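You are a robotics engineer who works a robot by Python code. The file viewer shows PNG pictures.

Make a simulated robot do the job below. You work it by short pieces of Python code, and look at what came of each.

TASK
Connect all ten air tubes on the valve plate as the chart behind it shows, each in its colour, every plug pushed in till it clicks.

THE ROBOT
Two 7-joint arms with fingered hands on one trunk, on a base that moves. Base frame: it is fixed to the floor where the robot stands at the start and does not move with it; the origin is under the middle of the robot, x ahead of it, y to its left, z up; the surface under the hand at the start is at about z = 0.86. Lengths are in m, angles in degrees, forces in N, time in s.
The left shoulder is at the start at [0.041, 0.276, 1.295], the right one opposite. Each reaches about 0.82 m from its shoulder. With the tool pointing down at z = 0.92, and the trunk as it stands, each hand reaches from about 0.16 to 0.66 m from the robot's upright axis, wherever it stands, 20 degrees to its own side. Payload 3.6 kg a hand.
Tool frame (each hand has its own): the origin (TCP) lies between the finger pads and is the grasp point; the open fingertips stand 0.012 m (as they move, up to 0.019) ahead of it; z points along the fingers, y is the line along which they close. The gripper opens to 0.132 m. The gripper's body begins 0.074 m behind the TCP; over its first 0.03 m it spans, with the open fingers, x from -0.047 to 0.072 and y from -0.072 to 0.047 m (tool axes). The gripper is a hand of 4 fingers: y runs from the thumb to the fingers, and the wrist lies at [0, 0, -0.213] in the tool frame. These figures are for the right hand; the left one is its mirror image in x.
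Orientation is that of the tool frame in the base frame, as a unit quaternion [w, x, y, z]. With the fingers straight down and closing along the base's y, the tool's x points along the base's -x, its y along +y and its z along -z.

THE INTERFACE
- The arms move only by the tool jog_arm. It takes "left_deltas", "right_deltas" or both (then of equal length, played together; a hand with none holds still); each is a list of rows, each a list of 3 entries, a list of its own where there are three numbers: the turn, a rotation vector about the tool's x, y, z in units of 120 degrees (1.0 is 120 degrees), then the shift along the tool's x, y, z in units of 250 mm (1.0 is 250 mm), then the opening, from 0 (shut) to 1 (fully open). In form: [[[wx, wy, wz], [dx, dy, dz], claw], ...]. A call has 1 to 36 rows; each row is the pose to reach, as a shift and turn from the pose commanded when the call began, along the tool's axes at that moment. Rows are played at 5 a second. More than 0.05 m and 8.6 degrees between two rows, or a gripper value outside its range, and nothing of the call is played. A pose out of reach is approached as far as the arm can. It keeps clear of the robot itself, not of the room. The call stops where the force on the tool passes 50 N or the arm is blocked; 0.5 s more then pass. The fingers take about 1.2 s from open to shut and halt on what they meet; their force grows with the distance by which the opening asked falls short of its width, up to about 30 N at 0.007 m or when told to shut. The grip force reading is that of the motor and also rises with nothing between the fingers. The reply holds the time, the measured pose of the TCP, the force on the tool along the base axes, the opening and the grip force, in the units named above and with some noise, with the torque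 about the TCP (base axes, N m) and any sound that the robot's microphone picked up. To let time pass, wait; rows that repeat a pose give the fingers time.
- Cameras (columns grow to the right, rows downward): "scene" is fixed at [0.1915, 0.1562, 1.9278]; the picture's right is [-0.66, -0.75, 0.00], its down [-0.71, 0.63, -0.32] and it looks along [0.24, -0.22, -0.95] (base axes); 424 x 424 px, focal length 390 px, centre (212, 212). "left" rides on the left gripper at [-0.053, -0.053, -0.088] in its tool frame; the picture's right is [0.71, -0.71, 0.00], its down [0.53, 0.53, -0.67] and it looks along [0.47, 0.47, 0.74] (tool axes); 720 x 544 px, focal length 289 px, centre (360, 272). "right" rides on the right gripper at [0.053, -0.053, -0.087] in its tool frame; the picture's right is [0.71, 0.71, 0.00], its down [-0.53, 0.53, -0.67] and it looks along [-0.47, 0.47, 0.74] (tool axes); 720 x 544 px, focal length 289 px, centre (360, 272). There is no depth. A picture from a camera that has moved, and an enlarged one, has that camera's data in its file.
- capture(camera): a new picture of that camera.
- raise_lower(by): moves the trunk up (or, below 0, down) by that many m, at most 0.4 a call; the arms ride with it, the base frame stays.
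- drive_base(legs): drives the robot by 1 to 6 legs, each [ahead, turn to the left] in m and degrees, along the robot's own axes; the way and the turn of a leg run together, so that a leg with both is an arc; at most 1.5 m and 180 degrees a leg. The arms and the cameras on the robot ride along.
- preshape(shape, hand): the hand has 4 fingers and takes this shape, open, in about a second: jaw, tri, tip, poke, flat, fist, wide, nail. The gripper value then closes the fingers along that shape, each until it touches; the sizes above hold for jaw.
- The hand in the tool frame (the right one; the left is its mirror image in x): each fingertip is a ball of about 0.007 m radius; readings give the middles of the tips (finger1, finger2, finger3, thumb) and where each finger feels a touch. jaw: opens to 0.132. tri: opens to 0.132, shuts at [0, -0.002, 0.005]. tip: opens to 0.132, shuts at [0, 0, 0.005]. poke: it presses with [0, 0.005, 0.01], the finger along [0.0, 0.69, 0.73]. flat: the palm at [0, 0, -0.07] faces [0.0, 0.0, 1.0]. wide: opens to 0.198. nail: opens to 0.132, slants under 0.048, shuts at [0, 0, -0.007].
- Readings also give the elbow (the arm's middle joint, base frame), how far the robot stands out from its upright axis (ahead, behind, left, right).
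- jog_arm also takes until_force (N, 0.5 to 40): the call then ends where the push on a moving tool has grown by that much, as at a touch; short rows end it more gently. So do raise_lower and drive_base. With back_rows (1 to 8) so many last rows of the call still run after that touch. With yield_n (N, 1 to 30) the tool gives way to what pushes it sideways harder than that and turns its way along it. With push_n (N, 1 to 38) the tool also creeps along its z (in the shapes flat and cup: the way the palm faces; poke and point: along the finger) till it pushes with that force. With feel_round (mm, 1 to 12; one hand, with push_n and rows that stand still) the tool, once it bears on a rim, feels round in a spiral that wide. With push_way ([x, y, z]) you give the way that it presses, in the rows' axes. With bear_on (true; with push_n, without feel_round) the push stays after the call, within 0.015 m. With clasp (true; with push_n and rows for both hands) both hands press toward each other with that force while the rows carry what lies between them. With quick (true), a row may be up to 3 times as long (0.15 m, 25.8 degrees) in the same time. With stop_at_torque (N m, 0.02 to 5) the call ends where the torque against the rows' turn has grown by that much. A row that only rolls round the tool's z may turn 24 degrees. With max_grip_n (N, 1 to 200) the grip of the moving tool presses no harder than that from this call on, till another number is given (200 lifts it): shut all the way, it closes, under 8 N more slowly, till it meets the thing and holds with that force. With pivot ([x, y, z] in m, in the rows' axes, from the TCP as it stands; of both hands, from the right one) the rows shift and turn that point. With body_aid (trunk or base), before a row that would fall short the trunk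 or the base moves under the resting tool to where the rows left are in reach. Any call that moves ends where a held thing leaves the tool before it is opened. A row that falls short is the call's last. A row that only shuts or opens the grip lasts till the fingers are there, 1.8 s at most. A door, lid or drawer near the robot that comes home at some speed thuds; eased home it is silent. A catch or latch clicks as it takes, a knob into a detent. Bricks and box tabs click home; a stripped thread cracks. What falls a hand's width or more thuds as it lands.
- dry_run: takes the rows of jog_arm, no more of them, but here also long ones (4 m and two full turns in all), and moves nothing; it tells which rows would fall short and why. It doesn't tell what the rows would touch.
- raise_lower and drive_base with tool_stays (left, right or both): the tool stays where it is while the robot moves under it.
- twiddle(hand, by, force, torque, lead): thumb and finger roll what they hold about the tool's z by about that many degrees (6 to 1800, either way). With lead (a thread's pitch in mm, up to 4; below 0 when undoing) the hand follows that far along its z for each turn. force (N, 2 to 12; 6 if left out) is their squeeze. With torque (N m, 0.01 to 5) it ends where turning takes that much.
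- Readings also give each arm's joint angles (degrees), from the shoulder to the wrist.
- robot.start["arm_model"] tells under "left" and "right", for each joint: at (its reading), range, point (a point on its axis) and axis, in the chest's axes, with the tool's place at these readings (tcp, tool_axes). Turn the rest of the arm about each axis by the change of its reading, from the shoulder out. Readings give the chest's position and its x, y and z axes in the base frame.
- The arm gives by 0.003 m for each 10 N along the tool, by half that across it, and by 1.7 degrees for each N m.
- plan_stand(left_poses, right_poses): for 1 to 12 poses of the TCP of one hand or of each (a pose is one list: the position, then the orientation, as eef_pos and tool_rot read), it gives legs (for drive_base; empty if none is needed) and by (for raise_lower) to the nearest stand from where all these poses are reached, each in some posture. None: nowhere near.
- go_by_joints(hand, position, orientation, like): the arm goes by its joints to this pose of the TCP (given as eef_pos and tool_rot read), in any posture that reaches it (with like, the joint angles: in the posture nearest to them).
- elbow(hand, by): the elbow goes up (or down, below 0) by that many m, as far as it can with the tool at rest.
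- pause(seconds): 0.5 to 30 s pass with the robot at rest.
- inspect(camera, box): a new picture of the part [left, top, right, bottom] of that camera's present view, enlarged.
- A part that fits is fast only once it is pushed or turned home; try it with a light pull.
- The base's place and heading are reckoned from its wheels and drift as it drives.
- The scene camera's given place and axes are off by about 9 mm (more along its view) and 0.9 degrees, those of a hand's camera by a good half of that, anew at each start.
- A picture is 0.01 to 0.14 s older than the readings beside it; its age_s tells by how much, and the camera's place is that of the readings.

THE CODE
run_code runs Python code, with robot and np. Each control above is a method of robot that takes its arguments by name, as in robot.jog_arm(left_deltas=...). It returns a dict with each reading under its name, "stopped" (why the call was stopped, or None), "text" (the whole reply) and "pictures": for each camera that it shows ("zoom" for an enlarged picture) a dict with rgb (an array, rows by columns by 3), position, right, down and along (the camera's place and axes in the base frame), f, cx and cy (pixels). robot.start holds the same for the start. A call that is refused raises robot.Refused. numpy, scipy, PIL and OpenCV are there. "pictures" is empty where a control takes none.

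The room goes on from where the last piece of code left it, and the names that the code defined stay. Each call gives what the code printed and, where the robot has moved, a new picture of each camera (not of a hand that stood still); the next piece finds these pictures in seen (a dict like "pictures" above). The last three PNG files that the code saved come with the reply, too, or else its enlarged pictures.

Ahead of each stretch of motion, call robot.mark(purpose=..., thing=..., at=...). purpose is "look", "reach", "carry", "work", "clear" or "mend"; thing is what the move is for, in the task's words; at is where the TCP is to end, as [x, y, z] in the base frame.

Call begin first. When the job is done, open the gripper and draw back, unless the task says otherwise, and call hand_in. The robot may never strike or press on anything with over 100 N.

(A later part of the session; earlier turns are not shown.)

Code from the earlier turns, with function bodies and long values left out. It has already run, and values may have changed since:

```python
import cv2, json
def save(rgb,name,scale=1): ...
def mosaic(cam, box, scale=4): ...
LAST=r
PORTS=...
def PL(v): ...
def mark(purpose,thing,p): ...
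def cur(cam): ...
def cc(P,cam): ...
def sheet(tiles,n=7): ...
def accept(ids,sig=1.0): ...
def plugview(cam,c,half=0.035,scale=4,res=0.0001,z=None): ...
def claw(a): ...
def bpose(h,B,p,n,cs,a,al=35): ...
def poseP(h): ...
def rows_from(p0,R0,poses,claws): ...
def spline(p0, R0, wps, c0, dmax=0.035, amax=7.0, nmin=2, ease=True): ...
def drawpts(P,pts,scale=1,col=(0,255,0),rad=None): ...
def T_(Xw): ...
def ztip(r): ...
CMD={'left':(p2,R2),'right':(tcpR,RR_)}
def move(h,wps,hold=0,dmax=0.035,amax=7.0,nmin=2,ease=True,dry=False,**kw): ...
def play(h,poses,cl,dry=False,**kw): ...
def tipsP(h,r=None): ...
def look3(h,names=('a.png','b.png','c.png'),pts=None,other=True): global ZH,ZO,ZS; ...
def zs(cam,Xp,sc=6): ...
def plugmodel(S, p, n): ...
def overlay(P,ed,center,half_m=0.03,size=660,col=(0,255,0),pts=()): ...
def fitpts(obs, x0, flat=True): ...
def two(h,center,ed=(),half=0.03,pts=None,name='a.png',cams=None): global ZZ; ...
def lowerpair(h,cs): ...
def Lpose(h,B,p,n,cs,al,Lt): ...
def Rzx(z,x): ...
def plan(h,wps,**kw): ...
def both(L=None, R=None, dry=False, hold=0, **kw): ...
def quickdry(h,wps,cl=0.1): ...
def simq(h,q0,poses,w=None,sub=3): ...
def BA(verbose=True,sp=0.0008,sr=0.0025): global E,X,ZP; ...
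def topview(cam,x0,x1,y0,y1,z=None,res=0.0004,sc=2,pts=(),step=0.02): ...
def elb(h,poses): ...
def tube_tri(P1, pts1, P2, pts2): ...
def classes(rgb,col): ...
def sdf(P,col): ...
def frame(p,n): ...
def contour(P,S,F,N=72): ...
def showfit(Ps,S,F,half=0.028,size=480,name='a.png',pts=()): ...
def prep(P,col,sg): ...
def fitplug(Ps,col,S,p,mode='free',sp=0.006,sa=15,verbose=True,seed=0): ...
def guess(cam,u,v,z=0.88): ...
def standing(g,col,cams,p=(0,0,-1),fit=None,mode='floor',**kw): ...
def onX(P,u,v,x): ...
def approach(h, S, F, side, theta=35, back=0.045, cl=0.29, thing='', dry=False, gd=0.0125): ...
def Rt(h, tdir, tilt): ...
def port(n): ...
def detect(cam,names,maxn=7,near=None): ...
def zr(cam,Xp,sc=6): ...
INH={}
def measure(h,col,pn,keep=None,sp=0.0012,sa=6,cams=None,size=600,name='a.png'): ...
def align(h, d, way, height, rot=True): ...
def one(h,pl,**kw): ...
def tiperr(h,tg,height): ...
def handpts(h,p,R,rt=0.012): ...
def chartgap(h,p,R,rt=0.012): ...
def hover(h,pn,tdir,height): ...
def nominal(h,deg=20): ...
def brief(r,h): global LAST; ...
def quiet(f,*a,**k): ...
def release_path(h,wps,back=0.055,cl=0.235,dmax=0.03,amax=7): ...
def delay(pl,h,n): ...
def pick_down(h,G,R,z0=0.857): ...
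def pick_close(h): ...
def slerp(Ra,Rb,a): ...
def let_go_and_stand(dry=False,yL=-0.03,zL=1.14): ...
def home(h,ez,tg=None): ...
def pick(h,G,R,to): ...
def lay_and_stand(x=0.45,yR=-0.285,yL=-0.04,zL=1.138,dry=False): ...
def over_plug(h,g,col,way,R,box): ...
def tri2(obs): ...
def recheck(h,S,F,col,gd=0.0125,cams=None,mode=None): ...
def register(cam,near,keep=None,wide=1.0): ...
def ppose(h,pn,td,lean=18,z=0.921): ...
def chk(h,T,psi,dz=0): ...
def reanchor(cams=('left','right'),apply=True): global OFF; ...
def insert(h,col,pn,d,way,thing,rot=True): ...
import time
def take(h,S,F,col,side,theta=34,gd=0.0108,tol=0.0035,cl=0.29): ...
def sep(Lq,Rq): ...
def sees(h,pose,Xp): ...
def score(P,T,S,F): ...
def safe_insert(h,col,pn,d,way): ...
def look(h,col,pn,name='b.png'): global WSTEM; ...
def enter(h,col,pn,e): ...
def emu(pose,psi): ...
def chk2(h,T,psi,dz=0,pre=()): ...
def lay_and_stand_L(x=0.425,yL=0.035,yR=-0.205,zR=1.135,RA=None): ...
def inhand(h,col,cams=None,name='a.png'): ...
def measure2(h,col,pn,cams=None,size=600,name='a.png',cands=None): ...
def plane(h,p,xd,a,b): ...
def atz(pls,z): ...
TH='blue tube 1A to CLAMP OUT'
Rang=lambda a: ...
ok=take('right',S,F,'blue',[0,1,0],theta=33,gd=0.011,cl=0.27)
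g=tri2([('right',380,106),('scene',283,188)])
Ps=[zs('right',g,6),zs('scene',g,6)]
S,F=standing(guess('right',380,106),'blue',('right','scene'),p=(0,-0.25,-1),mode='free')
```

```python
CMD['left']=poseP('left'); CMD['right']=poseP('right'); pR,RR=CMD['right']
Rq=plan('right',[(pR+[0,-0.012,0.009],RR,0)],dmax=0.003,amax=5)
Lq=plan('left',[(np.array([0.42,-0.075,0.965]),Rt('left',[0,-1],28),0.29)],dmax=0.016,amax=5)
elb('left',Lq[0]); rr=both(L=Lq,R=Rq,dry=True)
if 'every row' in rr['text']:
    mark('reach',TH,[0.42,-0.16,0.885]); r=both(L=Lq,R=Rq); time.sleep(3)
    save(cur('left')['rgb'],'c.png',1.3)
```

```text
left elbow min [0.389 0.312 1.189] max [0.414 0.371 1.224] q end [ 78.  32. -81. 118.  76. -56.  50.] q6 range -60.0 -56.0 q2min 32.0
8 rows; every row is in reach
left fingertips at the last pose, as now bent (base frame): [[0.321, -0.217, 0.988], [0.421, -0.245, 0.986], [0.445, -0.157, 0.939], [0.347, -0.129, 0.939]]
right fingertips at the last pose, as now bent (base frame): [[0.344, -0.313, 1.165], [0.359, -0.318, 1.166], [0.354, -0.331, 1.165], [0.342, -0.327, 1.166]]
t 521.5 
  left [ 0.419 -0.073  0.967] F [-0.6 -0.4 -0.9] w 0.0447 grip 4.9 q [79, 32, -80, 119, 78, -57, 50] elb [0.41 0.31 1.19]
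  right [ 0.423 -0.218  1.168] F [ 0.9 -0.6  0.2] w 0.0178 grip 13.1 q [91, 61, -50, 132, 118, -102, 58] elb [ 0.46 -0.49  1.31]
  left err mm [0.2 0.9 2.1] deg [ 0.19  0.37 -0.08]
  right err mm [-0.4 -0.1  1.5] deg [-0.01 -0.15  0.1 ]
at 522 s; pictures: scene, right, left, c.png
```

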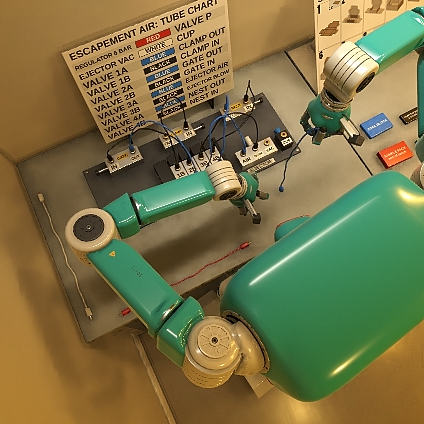

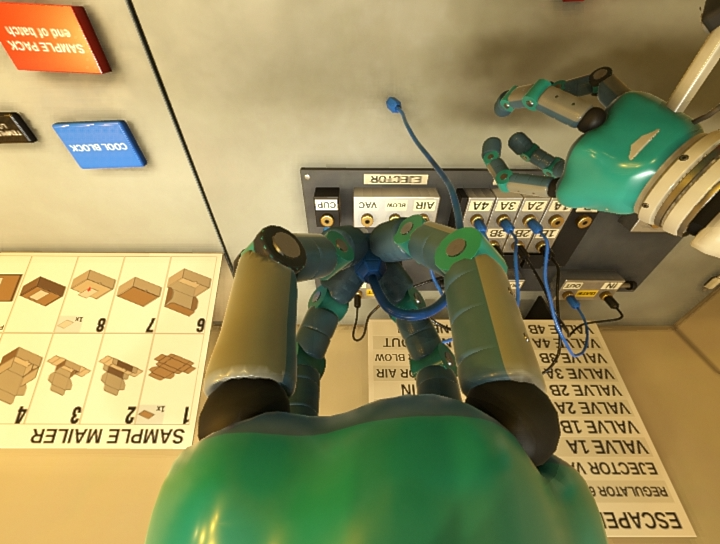

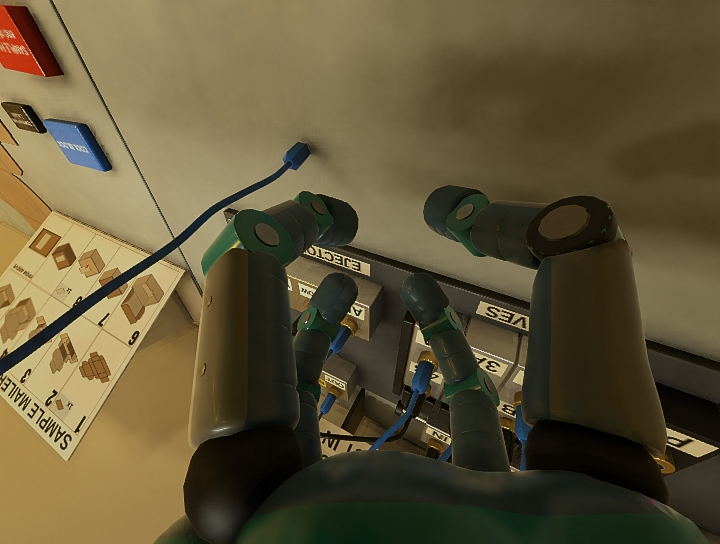

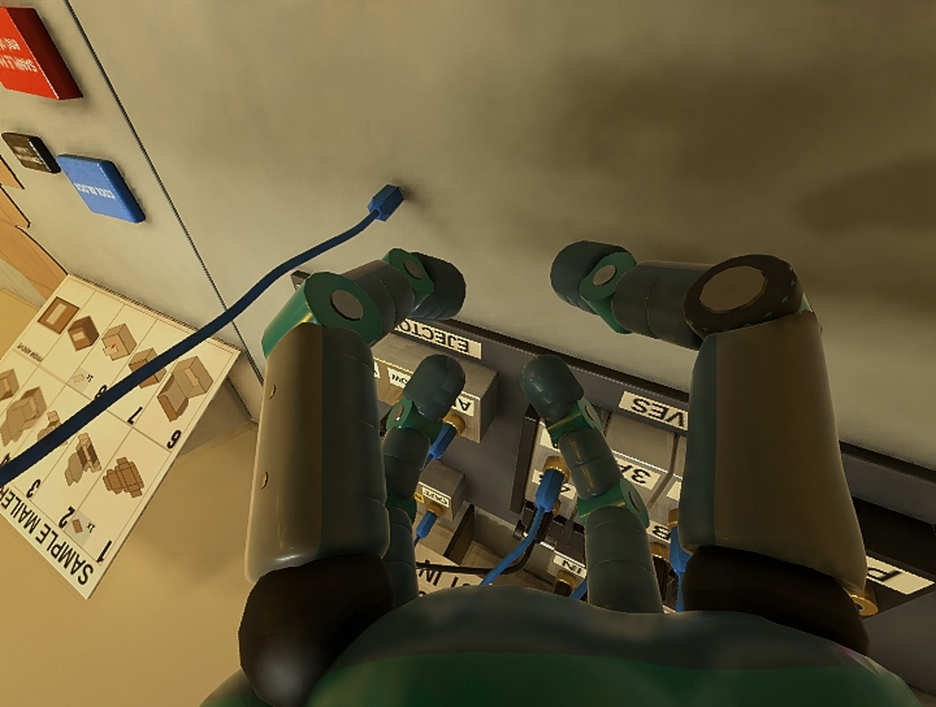

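```python
g=tri2([('right',393,104),('scene',282,188),('left',297,155)]); print(g)
S,F=standing(g,'blue',('left','right','scene'),p=(0,-0.1,-1),mode='free')
approach('left',S,F,[0,-1,0],theta=32,gd=0.011,cl=0.27,dry=True)
print(LAST['right_fingertips'],LAST['right_width'])
```

```text
[ 0.4222 -0.1826  0.8803]
score 190 shoulder [ 0.4217 -0.1831  0.8707] way [-0.0413 -0.246  -0.9684] tip [ 0.4213 -0.1855  0.861 ]
left elbow min [0.393 0.26  1.083] max [0.414 0.312 1.183] q end [ 63.  17. -84. 100.  67. -37.  41.] q6 range -56.0 -37.0 q2min 17.0
tool z [-0.0294 -0.7222 -0.691 ]
12 rows; every row is in reach
left fingertips at the last pose, as now bent (base frame): [[0.341, -0.293, 0.895], [0.371, -0.302, 0.894], [0.376, -0.28, 0.87], [0.342, -0.268, 0.869]]
[[0.0105, 0.0005, 0.0031], [0.0006, 0.0101, 0.0005], [-0.0093, 0.0006, 0.0031], [-0.0005, -0.0099, 0.0017]] 0.0178
at 522 s; pictures: scene, a.png
```

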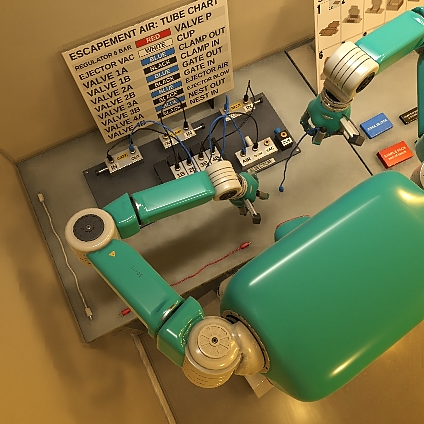

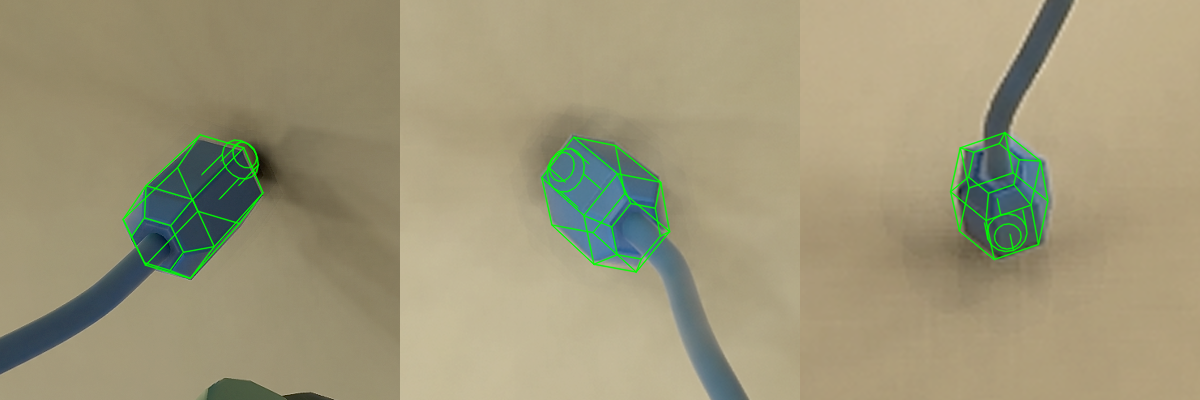

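```python
ok=take('left',S,F,'blue',[0,-1,0],theta=31,gd=0.011,cl=0.26); print(ok)
```

```text
left elbow min [0.395 0.257 1.086] max [0.414 0.311 1.184] q end [ 63.  17. -84. 100.  67. -37.  42.] q6 range -56.0 -37.0 q2min 17.0
tool z [-0.03   -0.71   -0.7035]
12 rows; every row is in reach
left fingertips at the last pose, as now bent (base frame): [[0.34, -0.293, 0.894], [0.371, -0.302, 0.894], [0.376, -0.28, 0.87], [0.342, -0.267, 0.869]]
t 524.6 
  left [ 0.423 -0.176  0.886] F [ 0.5 -0.4 -0.8] w 0.0342 grip 0.1 q [64, 18, -84, 101, 67, -38, 43] elb [0.4  0.26 1.08]
  left err mm [-0.8 -0.5  0.7] deg [-0.32 -0.11 -0.24]
[[-0.0233, 0.0, 0.0051], [-0.0002, 0.0232, 0.0049], [0.0228, -0.0006, 0.0049], [0.0, -0.0233, 0.0048]]
score 87 shoulder [ 0.4219 -0.1829  0.8702] way [-0.0169 -0.2656 -0.9639] tip [ 0.4217 -0.1855  0.8606]
grasp point in tool [ 1.6 -0.5  5.2] angle 30.2
t 526.9 
  left [ 0.423 -0.176  0.886] F [ 0.2  0.5 -0.4] w 0.0174 grip 13.2 q [64, 18, -84, 101, 67, -38, 43] elb [0.4  0.26 1.08]
  left err mm [-0.7 -0.5  0.9] deg [-0.32 -0.12 -0.25]
[[-0.01, 0.0002, 0.0027], [0.0007, 0.0097, 0.0041], [0.0103, 0.0005, 0.0035], [-0.0001, -0.0135, 0.0034]] [[-0.0059, -0.0001, 0.0018], [-0.0001, 0.0062, 0.0024], [0.0075, 0.0002, 0.0048], [0.0012, -0.0087, 0.0041]]
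True
at 527 s; pictures: scene, left, a.png
```

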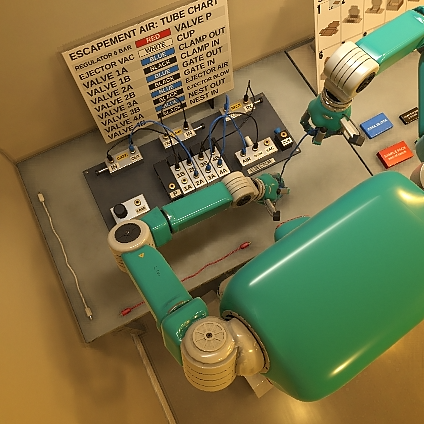

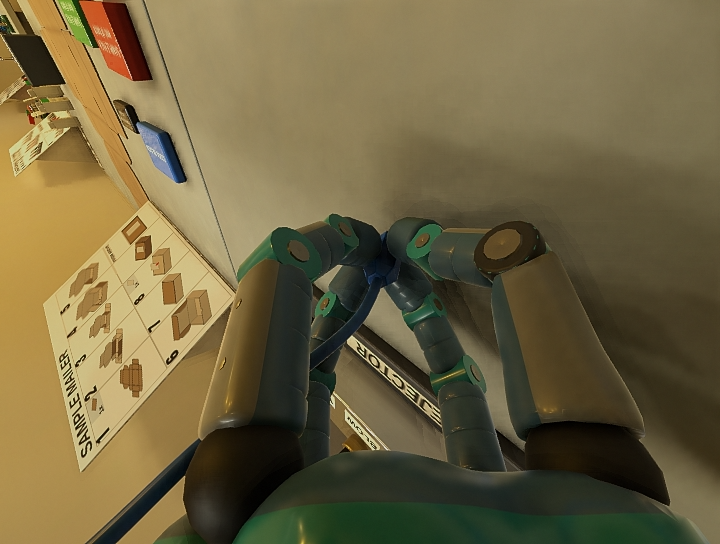

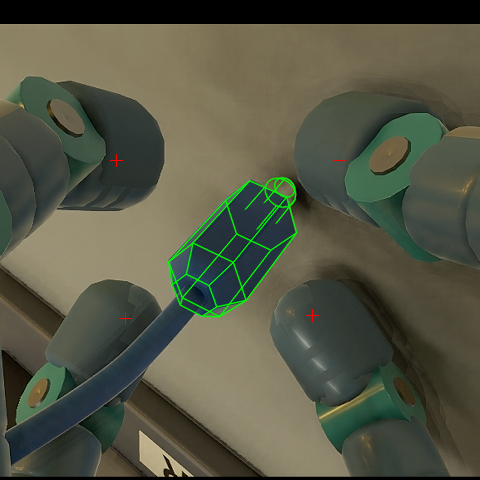

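```python
WSTEM=0
inhand('left','blue',('left',),name='a.png'); inhand('right','blue',('right',),name='b.png')
for h in ('left','right'):
    St,Ft=INH[h]; print(h,St,Ft[:,0],np.degrees(np.arccos(Ft[2,0])))
save(cur('right')['rgb'],'c.png',1.3)
```

```text
44.0 [ 3.2 -2.7 14.4] [ 0.2  -0.16  0.97]
47.0 [ 3.2 -2.8 14.4] [ 0.2  -0.16  0.97]
46.0 [ 3.3 -2.8 14.6] [ 0.19 -0.17  0.97]
43.0 [ 3.4 -2.8 14.7] [ 0.2  -0.17  0.97]
40.0 [-0.8 -1.6 15.5] [-0.13 -0.14  0.98]
40.0 [-0.8 -1.8 15.4] [-0.13 -0.15  0.98]
39.0 [-0.9 -1.9 15.5] [-0.13 -0.16  0.98]
35.0 [-1.1 -2.1 15.8] [-0.13 -0.18  0.97]
left [ 0.0032 -0.0028  0.0144] [ 0.1992 -0.1619  0.9665] 14.872483248953777
right [-0.0008 -0.0016  0.0155] [-0.1277 -0.1367  0.9823] 10.782072206253437
at 527 s; pictures: a.png, b.png, c.png
```

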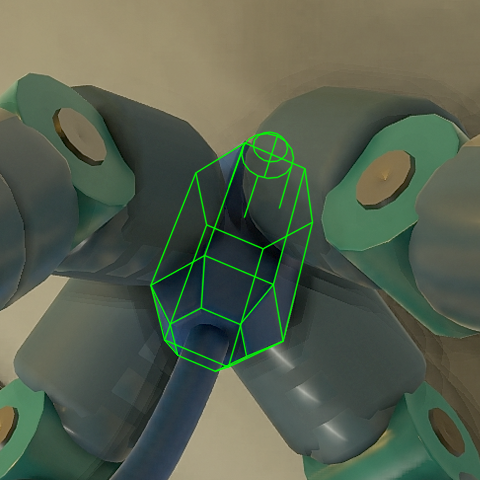

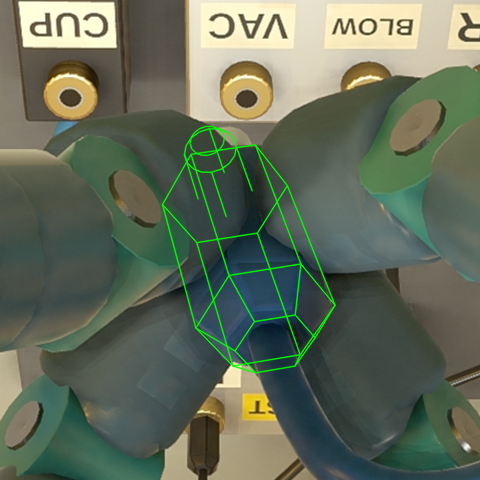

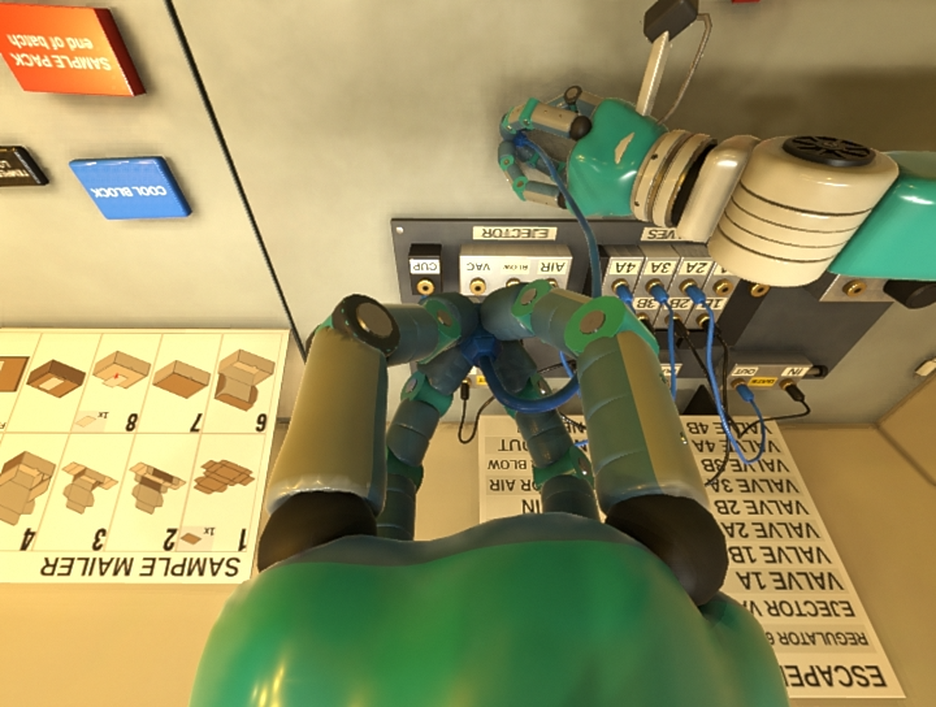

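```python
for n in PORTS: print(n,port(n).round(3),end='; ')
Z=robot.inspect(camera='scene',box=[95,80,235,220])['pictures']['zoom']; print(Z['rgb'].shape)
M=mosaic('scene',[95,80,235,220],7); save(M['rgb'],'a.png'); print(M['rgb'].shape)
M2=mosaic('right',[420,180,680,400],4); save(M2['rgb'],'b.png')
```

```text
1A [0.564 0.062 0.909]; 2A [0.564 0.024 0.909]; 3A [ 0.564 -0.014  0.909]; 4A [ 0.564 -0.051  0.909]; 1B [0.61  0.062 0.909]; 2B [0.61  0.024 0.909]; 3B [ 0.61  -0.014  0.909]; 4B [ 0.61  -0.051  0.909]; AIR [ 0.564 -0.129  0.909]; BLOW [ 0.564 -0.169  0.909]; VAC [ 0.564 -0.209  0.909]; CUP [ 0.564 -0.267  0.909]; P [0.564 0.101 0.909]; REG [0.564 0.208 0.909]; GIN [0.72  0.224 0.909]; GOUT [0.72  0.156 0.909]; COUT [0.72  0.05  0.909]; CIN [ 0.72  -0.018  0.909]; NOUT [ 0.72  -0.155  0.909]; NIN [ 0.72  -0.223  0.909]; (424, 424, 3)
(1272, 1272, 3)
at 527 s; pictures: a.png, b.png
```

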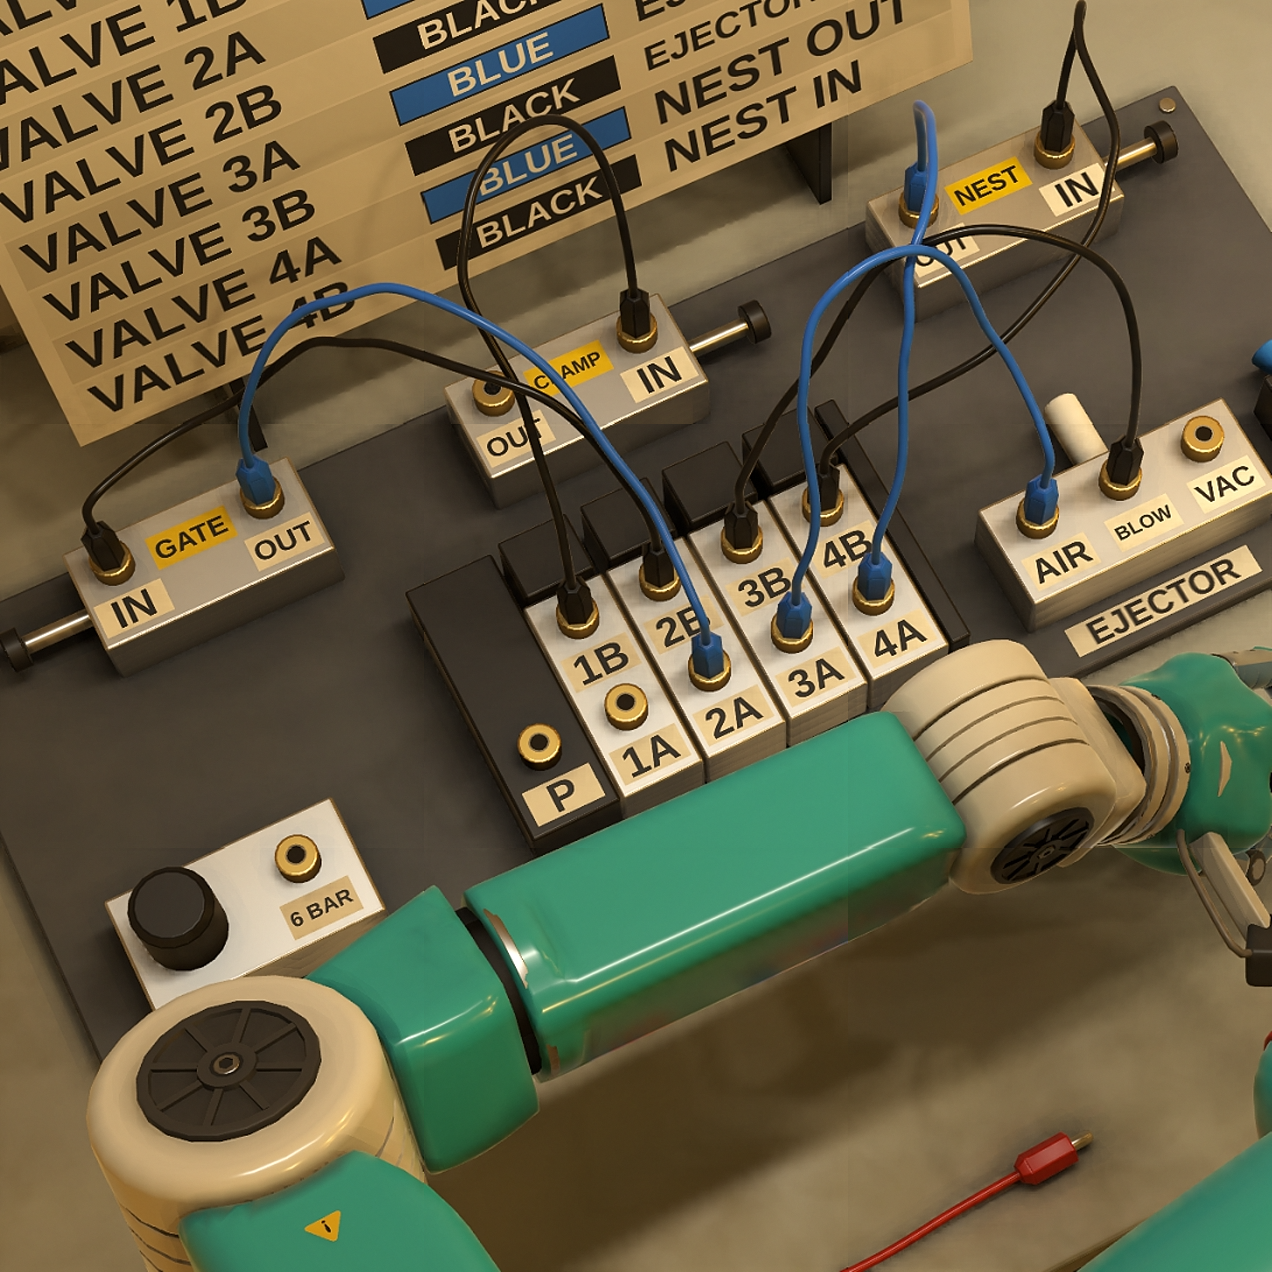

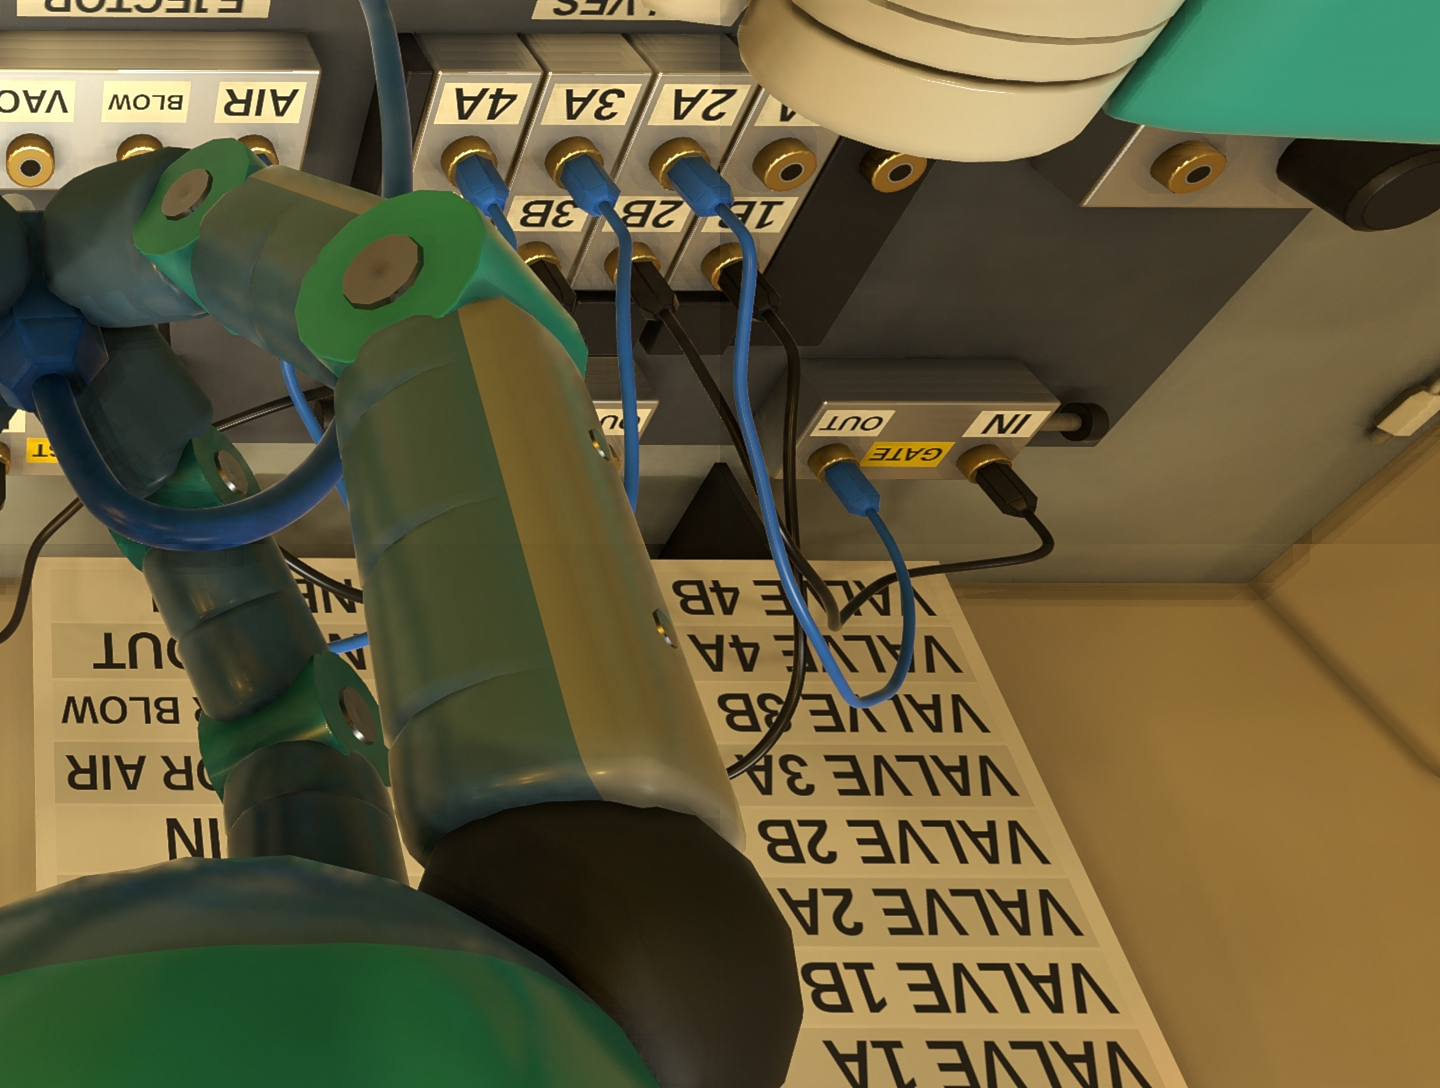

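```python
def rays(P,pts,n=60):
    pts=np.array(pts,float); s=np.r_[0,np.cumsum(np.linalg.norm(np.diff(pts,axis=0),axis=1))]; u=np.linspace(0,s[-1],n)
    q=np.stack([np.interp(u,s,pts[:,k]) for k in (0,1)],1)
    d=P['along']+P['right']*((q[:,:1]-P['cx'])/P['f'])+P['down']*((q[:,1:]-P['cy'])/P['f']); return P['position'],d/np.linalg.norm(d,axis=1)[:,None]
def curve3(Pa,a,Pb,b,open_end=False):
    oa,da=rays(Pa,a,40); ob,db=rays(Pb,b,120)
    C=np.zeros((40,120)); Xs=np.zeros((40,120,3))
    for i in range(40):
        n=np.cross(da[i],db); nn=np.linalg.norm(n,axis=1); C[i]=np.abs(n@(ob-oa))/nn
        t=np.einsum('ij,ij->i',np.cross(ob-oa,db),n)/nn**2; Xs[i]=oa+t[:,None]*da[i]
    D=np.full_like(C,9); D[0,:6]=C[0,:6]; B=np.zeros(C.shape,int)
    for i in range(1,40):
        for j in range(120):
            k=np.arange(max(0,j-12),j+1); c=D[i-1,k]+0.3*np.linalg.norm(Xs[i,j]-Xs[i-1,k],axis=1)**2/0.01; m=c.argmin(); D[i,j]=c[m]+C[i,j]; B[i,j]=k[m]
    j=D[-1].argmin(); out=[]
    for i in range(39,-1,-1): out.append((*PL(Xs[i,j]),C[i,j])); j=B[i,j]
    return np.array(out[::-1])
Ps_,Pr_=cc(M,'scene'),cc(M2,'right')
TB={}
TB['1B']=curve3(Ps_,[(572,585),(555,510),(530,420),(500,360),(470,300),(462,250),(472,190),(500,140)],Pr_,[(770,315),(792,350),(790,420),(790,500),(797,580),(802,660),(790,715),(765,755),(730,777),(680,790)])
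TB['2B']=curve3(Ps_,[(657,545),(630,480),(590,430),(540,395),(490,375),(430,355),(380,345),(325,340),(290,355),(240,395),(180,425),(120,470),(90,510)],Pr_,[(662,315),(700,380),(740,450),(780,525),(815,575),(835,625),(850,605),(880,580),(940,570),(1010,562),(1048,548),(1030,512)])
TB['2A']=curve3(Ps_,[(707,640),(680,570),(645,505),(600,435),(550,370),(490,325),(430,297),(385,287),(330,297),(285,320),(255,375),(244,430),(250,465)],Pr_,[(720,210),(748,250),(745,330),(742,400),(760,470),(778,550),(810,625),(845,690),(865,705),(895,685),(908,620),(900,560),(875,510)])
for k,v in TB.items(): print(k); print(v[::3].round(3))
```

```text
1B
[[0.607 0.063 0.937 0.   ]
 [0.613 0.062 0.958 0.   ]
 [0.622 0.06  0.97  0.   ]
 [0.632 0.058 0.981 0.   ]
 [0.642 0.057 0.992 0.001]
 [0.651 0.056 1.004 0.   ]
 [0.661 0.058 1.014 0.   ]
 [0.671 0.059 1.023 0.   ]
 [0.681 0.06  1.032 0.   ]
 [0.691 0.058 1.04  0.   ]
 [0.701 0.054 1.048 0.   ]
 [0.71  0.046 1.054 0.   ]
 [0.72  0.036 1.057 0.   ]
 [0.729 0.024 1.057 0.002]]
2B
[[0.608 0.024 0.936 0.001]
 [0.615 0.028 0.971 0.   ]
 [0.625 0.035 0.996 0.   ]
 [0.638 0.044 1.011 0.   ]
 [0.652 0.057 1.019 0.   ]
 [0.67  0.07  1.016 0.001]
 [0.688 0.085 1.011 0.   ]
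 [0.708 0.101 1.001 0.001]
 [0.725 0.118 0.986 0.   ]
 [0.73  0.139 0.97  0.   ]
 [0.734 0.16  0.956 0.   ]
 [0.734 0.181 0.953 0.   ]
 [0.728 0.203 0.953 0.   ]
 [0.718 0.222 0.951 0.001]]
2A
[[0.561 0.025 0.937 0.001]
 [0.575 0.027 0.962 0.   ]
 [0.594 0.028 0.975 0.   ]
 [0.612 0.031 0.989 0.   ]
 [0.628 0.036 1.005 0.   ]
 [0.644 0.042 1.02  0.   ]
 [0.66  0.051 1.032 0.   ]
 [0.675 0.063 1.041 0.001]
 [0.691 0.078 1.043 0.001]
 [0.708 0.095 1.033 0.   ]
 [0.718 0.116 1.021 0.   ]
 [0.72  0.134 1.    0.001]
 [0.718 0.149 0.973 0.   ]
 [0.715 0.157 0.938 0.   ]]
at 527 s; pictures: none, as the robot has not moved
```

```python
CMD['left']=poseP('left'); CMD['right']=poseP('right')
az=lambda a:[np.cos(np.radians(a)),np.sin(np.radians(a))]
for a in (-90,-75,-60,-45,-30,-15):
    T=hover('left','COUT',az(a),-0.011); T2=hover('left','COUT',az(a),-0.019)
    print('L COUT',a,T[0].round(3),'gap',chartgap('left',*T),chartgap('left',*T,rt=0.023),'cam',sees('left',T,port('COUT'))[1],chk2('left',T2,0,pre=[(np.array([0.45,-0.05,1.1]),Rt('left',[0,-1],15))]))
for a in (0,15,30,45,60):
    T=hover('right','COUT',az(a),-0.011); T2=hover('right','COUT',az(a),-0.019)
    print('R COUT',a,T[0].round(3),'gap',chartgap('right',*T),'cam',sees('right',T,port('COUT'))[1],chk2('right',T2,0))
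for a in (0,20,45,70):
    T=hover('right','1A',az(a),-0.019)
    print('R 1A',a,T[0].round(3),'cam',sees('right',T,port('1A'))[1],chk2('right',T,0))
```

```text
L COUT -90 [0.72  0.049 0.923] gap 0.0062 0.004 cam [0.647 0.072 1.009] 0.008
L COUT -75 [0.72  0.049 0.923] gap 0.0057 0.0033 cam [0.644 0.052 1.009] ok
L COUT -60 [0.72  0.049 0.923] gap 0.0037 0.0011 cam [0.646 0.033 1.009] ok
L COUT -45 [0.72  0.049 0.923] gap 0.0043 0.0016 cam [0.653 0.014 1.009] ok
L COUT -30 [0.72  0.049 0.923] gap 0.0075 0.004 cam [ 0.664 -0.002  1.009] ok
L COUT -15 [0.72  0.05  0.923] gap 0.0129 0.0078 cam [ 0.679 -0.015  1.009] ok
R COUT 0 [0.718 0.049 0.924] gap 0.0191 cam [0.702 0.125 1.009] 0.024
R COUT 15 [0.719 0.049 0.924] gap 0.0121 cam [0.683 0.118 1.009] 0.02
R COUT 30 [0.719 0.049 0.924] gap 0.007 cam [0.667 0.106 1.009] 0.016
R COUT 45 [0.719 0.048 0.924] gap 0.0043 cam [0.654 0.09  1.009] 0.016
R COUT 60 [0.719 0.048 0.924] gap 0.004 cam [0.646 0.072 1.009] 0.019
R 1A 0 [0.563 0.062 0.916] cam [0.546 0.138 1.001] ok
R 1A 20 [0.563 0.062 0.916] cam [0.522 0.127 1.001] ok
R 1A 45 [0.563 0.061 0.916] cam [0.498 0.103 1.001] ok
R 1A 70 [0.564 0.061 0.916] cam [0.487 0.072 1.001] 0.041
at 527 s; pictures: scene
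```

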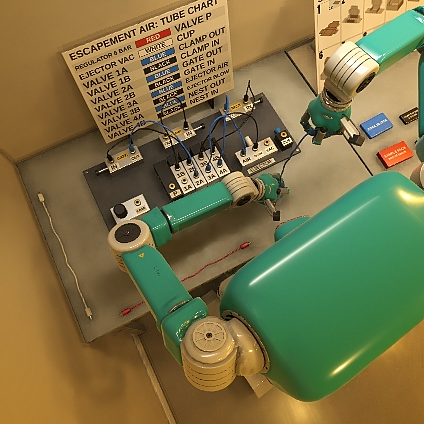

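```python
def tipof(h,T): St,Ft=INH[h]; return T[0]+T[1]@(St+0.005*Ft[:,0])
for zl,zr_,tl,tr in ((1.10,1.12,20,20),(1.09,1.13,25,20),(1.11,1.11,25,25)):
    TL=(np.array([0.50,-0.005,zl]),Rt('left',az(-80),tl)); TR=(np.array([0.50,-0.175,zr_]),Rt('right',az(85),tr))
    print(sees('left',TL,tipof('right',TR)),sees('right',TR,tipof('left',TL)))
```

```text
(array([ 37., 142.]), array([0.421, 0.012, 1.182])) (array([597., 146.]), array([ 0.423, -0.198,  1.202]))
(array([ 22., 146.]), array([0.42 , 0.018, 1.169])) (array([567., 138.]), array([ 0.423, -0.198,  1.212]))
(array([110., 125.]), array([0.42 , 0.018, 1.189])) (array([600., 151.]), array([ 0.422, -0.205,  1.189]))
at 527 s; pictures: none, as the robot has not moved
```

```python
CMD['left']=poseP('left'); CMD['right']=poseP('right'); pL,RL_=CMD['left']
TL=(np.array([0.505,0.005,1.11]),Rt('left',az(-80),25)); TR=(np.array([0.50,-0.17,1.11]),Rt('right',az(85),25))
Lq=plan('left',[(pL+[0.002,0.012,0.035],RL_,0),(np.array([0.455,-0.055,1.03]),Rt('left',az(-88),35),0),(*TL,0)],dmax=0.024,amax=5)
Rq=delay(plan('right',[(*TR,0)],dmax=0.011,amax=3.5),'right',5)
sep(Lq,Rq); o=elb('left',Lq[0]); elb('right',Rq[0]); rr=both(L=Lq,R=Rq,dry=True)
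if 'every row' in rr['text'] and max(a[1][1] for a in o)<0.42:
    mark('carry',TH,port('COUT')+[0,0,0.06]); r=both(L=Lq,R=Rq); time.sleep(1)
    WSTEM=1
    inhand('left','blue',('left','right'),name='a.png'); inhand('right','blue',('right','left'),name='b.png')
    for h in ('left','right'):
        St,Ft=INH[h]; print(h,St,Ft[:,0],np.degrees(np.arccos(Ft[2,0])))
```

```text
sep 0.175 0.274
left elbow min [0.39  0.262 1.092] max [0.409 0.365 1.282] q end [ 90.  47. -68. 111. 101. -68.  40.] q6 range -68.0 -38.0 q2min 18.0
right elbow min [ 0.444 -0.538  1.24 ] max [ 0.46  -0.496  1.316] q end [ 71.  65. -49. 128.  99. -77.  46.] q6 range -100.0 -77.0 q2min 62.0
17 rows; every row is in reach
left fingertips at the last pose, as now bent (base frame): [[0.48, -0.137, 1.111], [0.494, -0.139, 1.11], [0.496, -0.126, 1.104], [0.479, -0.123, 1.102]]
right fingertips at the last pose, as now bent (base frame): [[0.433, -0.287, 1.111], [0.446, -0.293, 1.112], [0.442, -0.304, 1.105], [0.429, -0.3, 1.105]]
t 530.8 
  left [0.504 0.004 1.109] F [ 0.1 -1.2 -0.4] w 0.0172 grip 13.1 q [90, 47, -67, 112, 101, -69, 41] elb [0.39 0.36 1.28]
  right [ 0.502 -0.169  1.109] F [ 0.1 -1.2  0.4] w 0.0166 grip 11.9 q [71, 65, -48, 128, 99, -77, 46] elb [ 0.45 -0.54  1.24]
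  left err mm [-1.8 -2.4  0.9] deg [-0.07 -0.1   0.11]
  right err mm [ 1.2  2.  -0.4] deg [ 0.12 -0.36 -0.07]
94.0 [ 2.  -2.6 15.7] [ 0.1  -0.12  0.99]
94.0 [ 2.1 -2.1 15.6] [ 0.11 -0.11  0.99]
90.0 [ 2.4 -2.2 15.7] [ 0.11 -0.11  0.99]
76.0 [-0.4 -1.6 15.5] [ 0.13 -0.12  0.98]
108.0 [-1.4 -1.4 13.5] [-0.12 -0.07  0.99]
105.0 [-1.5 -1.5 13.5] [-0.13 -0.08  0.99]
108.0 [ 0.7 -0.1 13.4] [-0.05 -0.03  1.  ]
98.0 [-1.5 -1.5 13.5] [-0.14 -0.08  0.99]
left [ 0.002  -0.0026  0.0157] [ 0.0992 -0.1231  0.9874] 9.097077907508796
right [-0.0014 -0.0014  0.0135] [-0.1227 -0.0686  0.9901] 8.081471019826
at 531 s; pictures: scene, right, left, a.png, b.png
```

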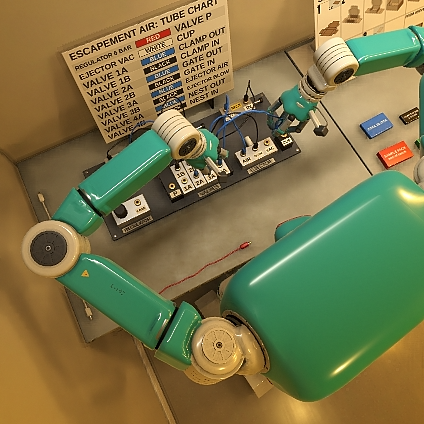

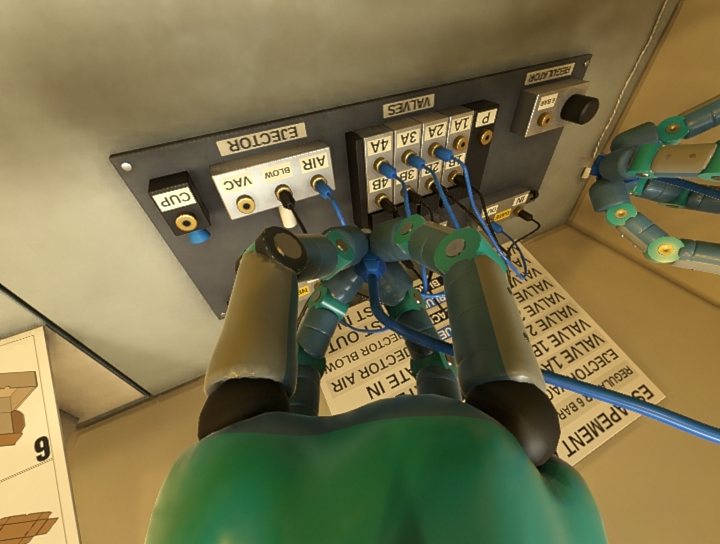

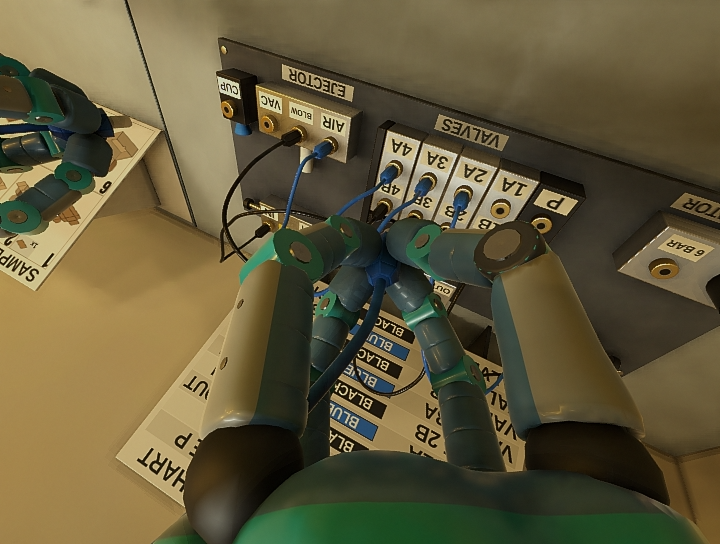

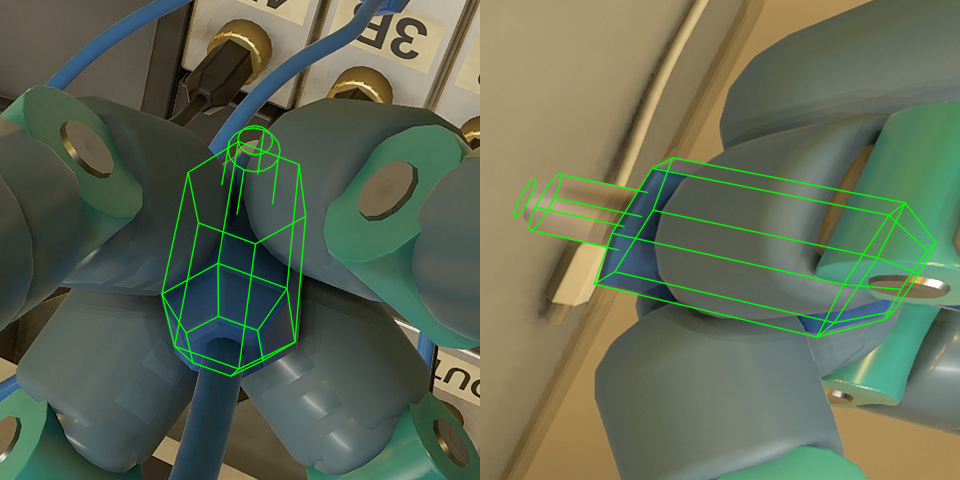

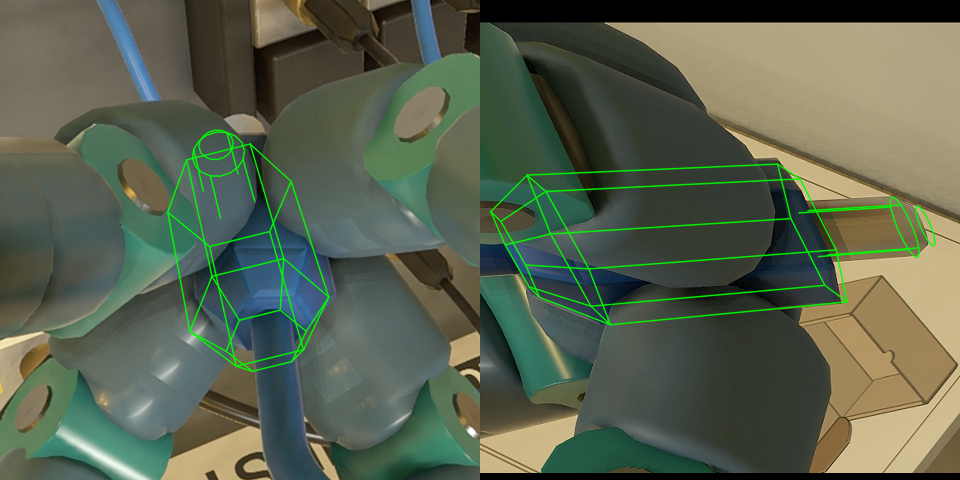

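```python
WSTEM=1
d,way,S=measure2('left','blue','1A',name='a.png')
d,way,S=measure2('right','blue','VAC',name='b.png')
for h in ('left','right'):
    St,Ft=INH[h]; print(h,St,Ft[:,0],np.degrees(np.arccos(Ft[2,0])))
CMD['left']=poseP('left'); CMD['right']=poseP('right')
for a in (-90,-25,-15,-5,0,5):
    T=hover('left','COUT',az(a),-0.011); T2=hover('left','COUT',az(a),-0.019)
    print('L COUT',a,T[0].round(3),'gap',chartgap('left',*T),chartgap('left',*T,rt=0.023),'cam',sees('left',T,port('COUT'))[1],chk2('left',T2,0))
```

```text
left ports ['1A', 'P', 'REG', 'VAC', 'CUP'] dv [ 0.9 -0.2  1.3] [-0.01  0.14  0.07] res 0.05
right ports ['1A', 'P', 'REG', 'VAC', 'CUP'] dv [-1.1  0.6 -0.4] [ 0.02  0.08 -0.09] res 0.07
101.0 [-58.9 -64.7 175.7] [  3.  -14.6]
100.0 [-59.2 -65.4 175.9] [  2.5 -15.7]
100.0 [-59.2 -65.3 175.9] [  2.3 -15.7]
96.0 [-59.3 -65.5 175.9] [  2.3 -16. ]
tip-port mm [-58.9 -64.7 175.7] lean deg [  3.  -14.6] in tool [ 2.6 -2.5 14.8] [ 0.124 -0.118  0.985]
right ports ['VAC', 'CUP', '1A', 'P', 'REG'] dv [-1.2  0.6 -0.4] [ 0.03  0.1  -0.09] res 0.05
left ports ['VAC', 'CUP', '1A', 'P', 'REG'] dv [ 0.9 -0.2  1.3] [-0.01  0.13  0.07] res 0.04
114.0 [-61.7  51.1 177. ] [ 2.5 21.2]
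113.0 [-61.7  51.1 177. ] [ 2.4 21.1]
111.0 [-61.8  51.  177. ] [ 2.5 21.1]
107.0 [-61.6  50.9 177. ] [ 2.7 21. ]
tip-port mm [-61.7  51.1 177. ] lean deg [ 2.5 21.2] in tool [ 0.5  0.2 16.2] [-0.045 -0.037  0.998]
left [ 0.0026 -0.0025  0.0148] [ 0.124  -0.1178  0.9853] 9.849178189543762
right [0.0005 0.0002 0.0162] [-0.0445 -0.0365  0.9983] 3.301463816539506
L COUT -90 [0.72  0.049 0.923] gap 0.008 0.0059 cam [0.645 0.064 1.01 ] 0.009
L COUT -25 [0.721 0.049 0.923] gap 0.0057 0.0031 cam [ 0.675 -0.012  1.01 ] ok
L COUT -15 [0.721 0.049 0.923] gap 0.0092 0.006 cam [ 0.687 -0.019  1.01 ] ok
L COUT -5 [0.721 0.049 0.923] gap 0.0136 0.0095 cam [ 0.699 -0.023  1.01 ] ok
L COUT 0 [0.721 0.05  0.923] gap 0.0162 0.0116 cam [ 0.706 -0.025  1.01 ] ok
L COUT 5 [0.721 0.05  0.923] gap 0.0137 0.0096 cam [ 0.712 -0.026  1.01 ] ok
at 531 s; pictures: scene, a.png, b.png
```

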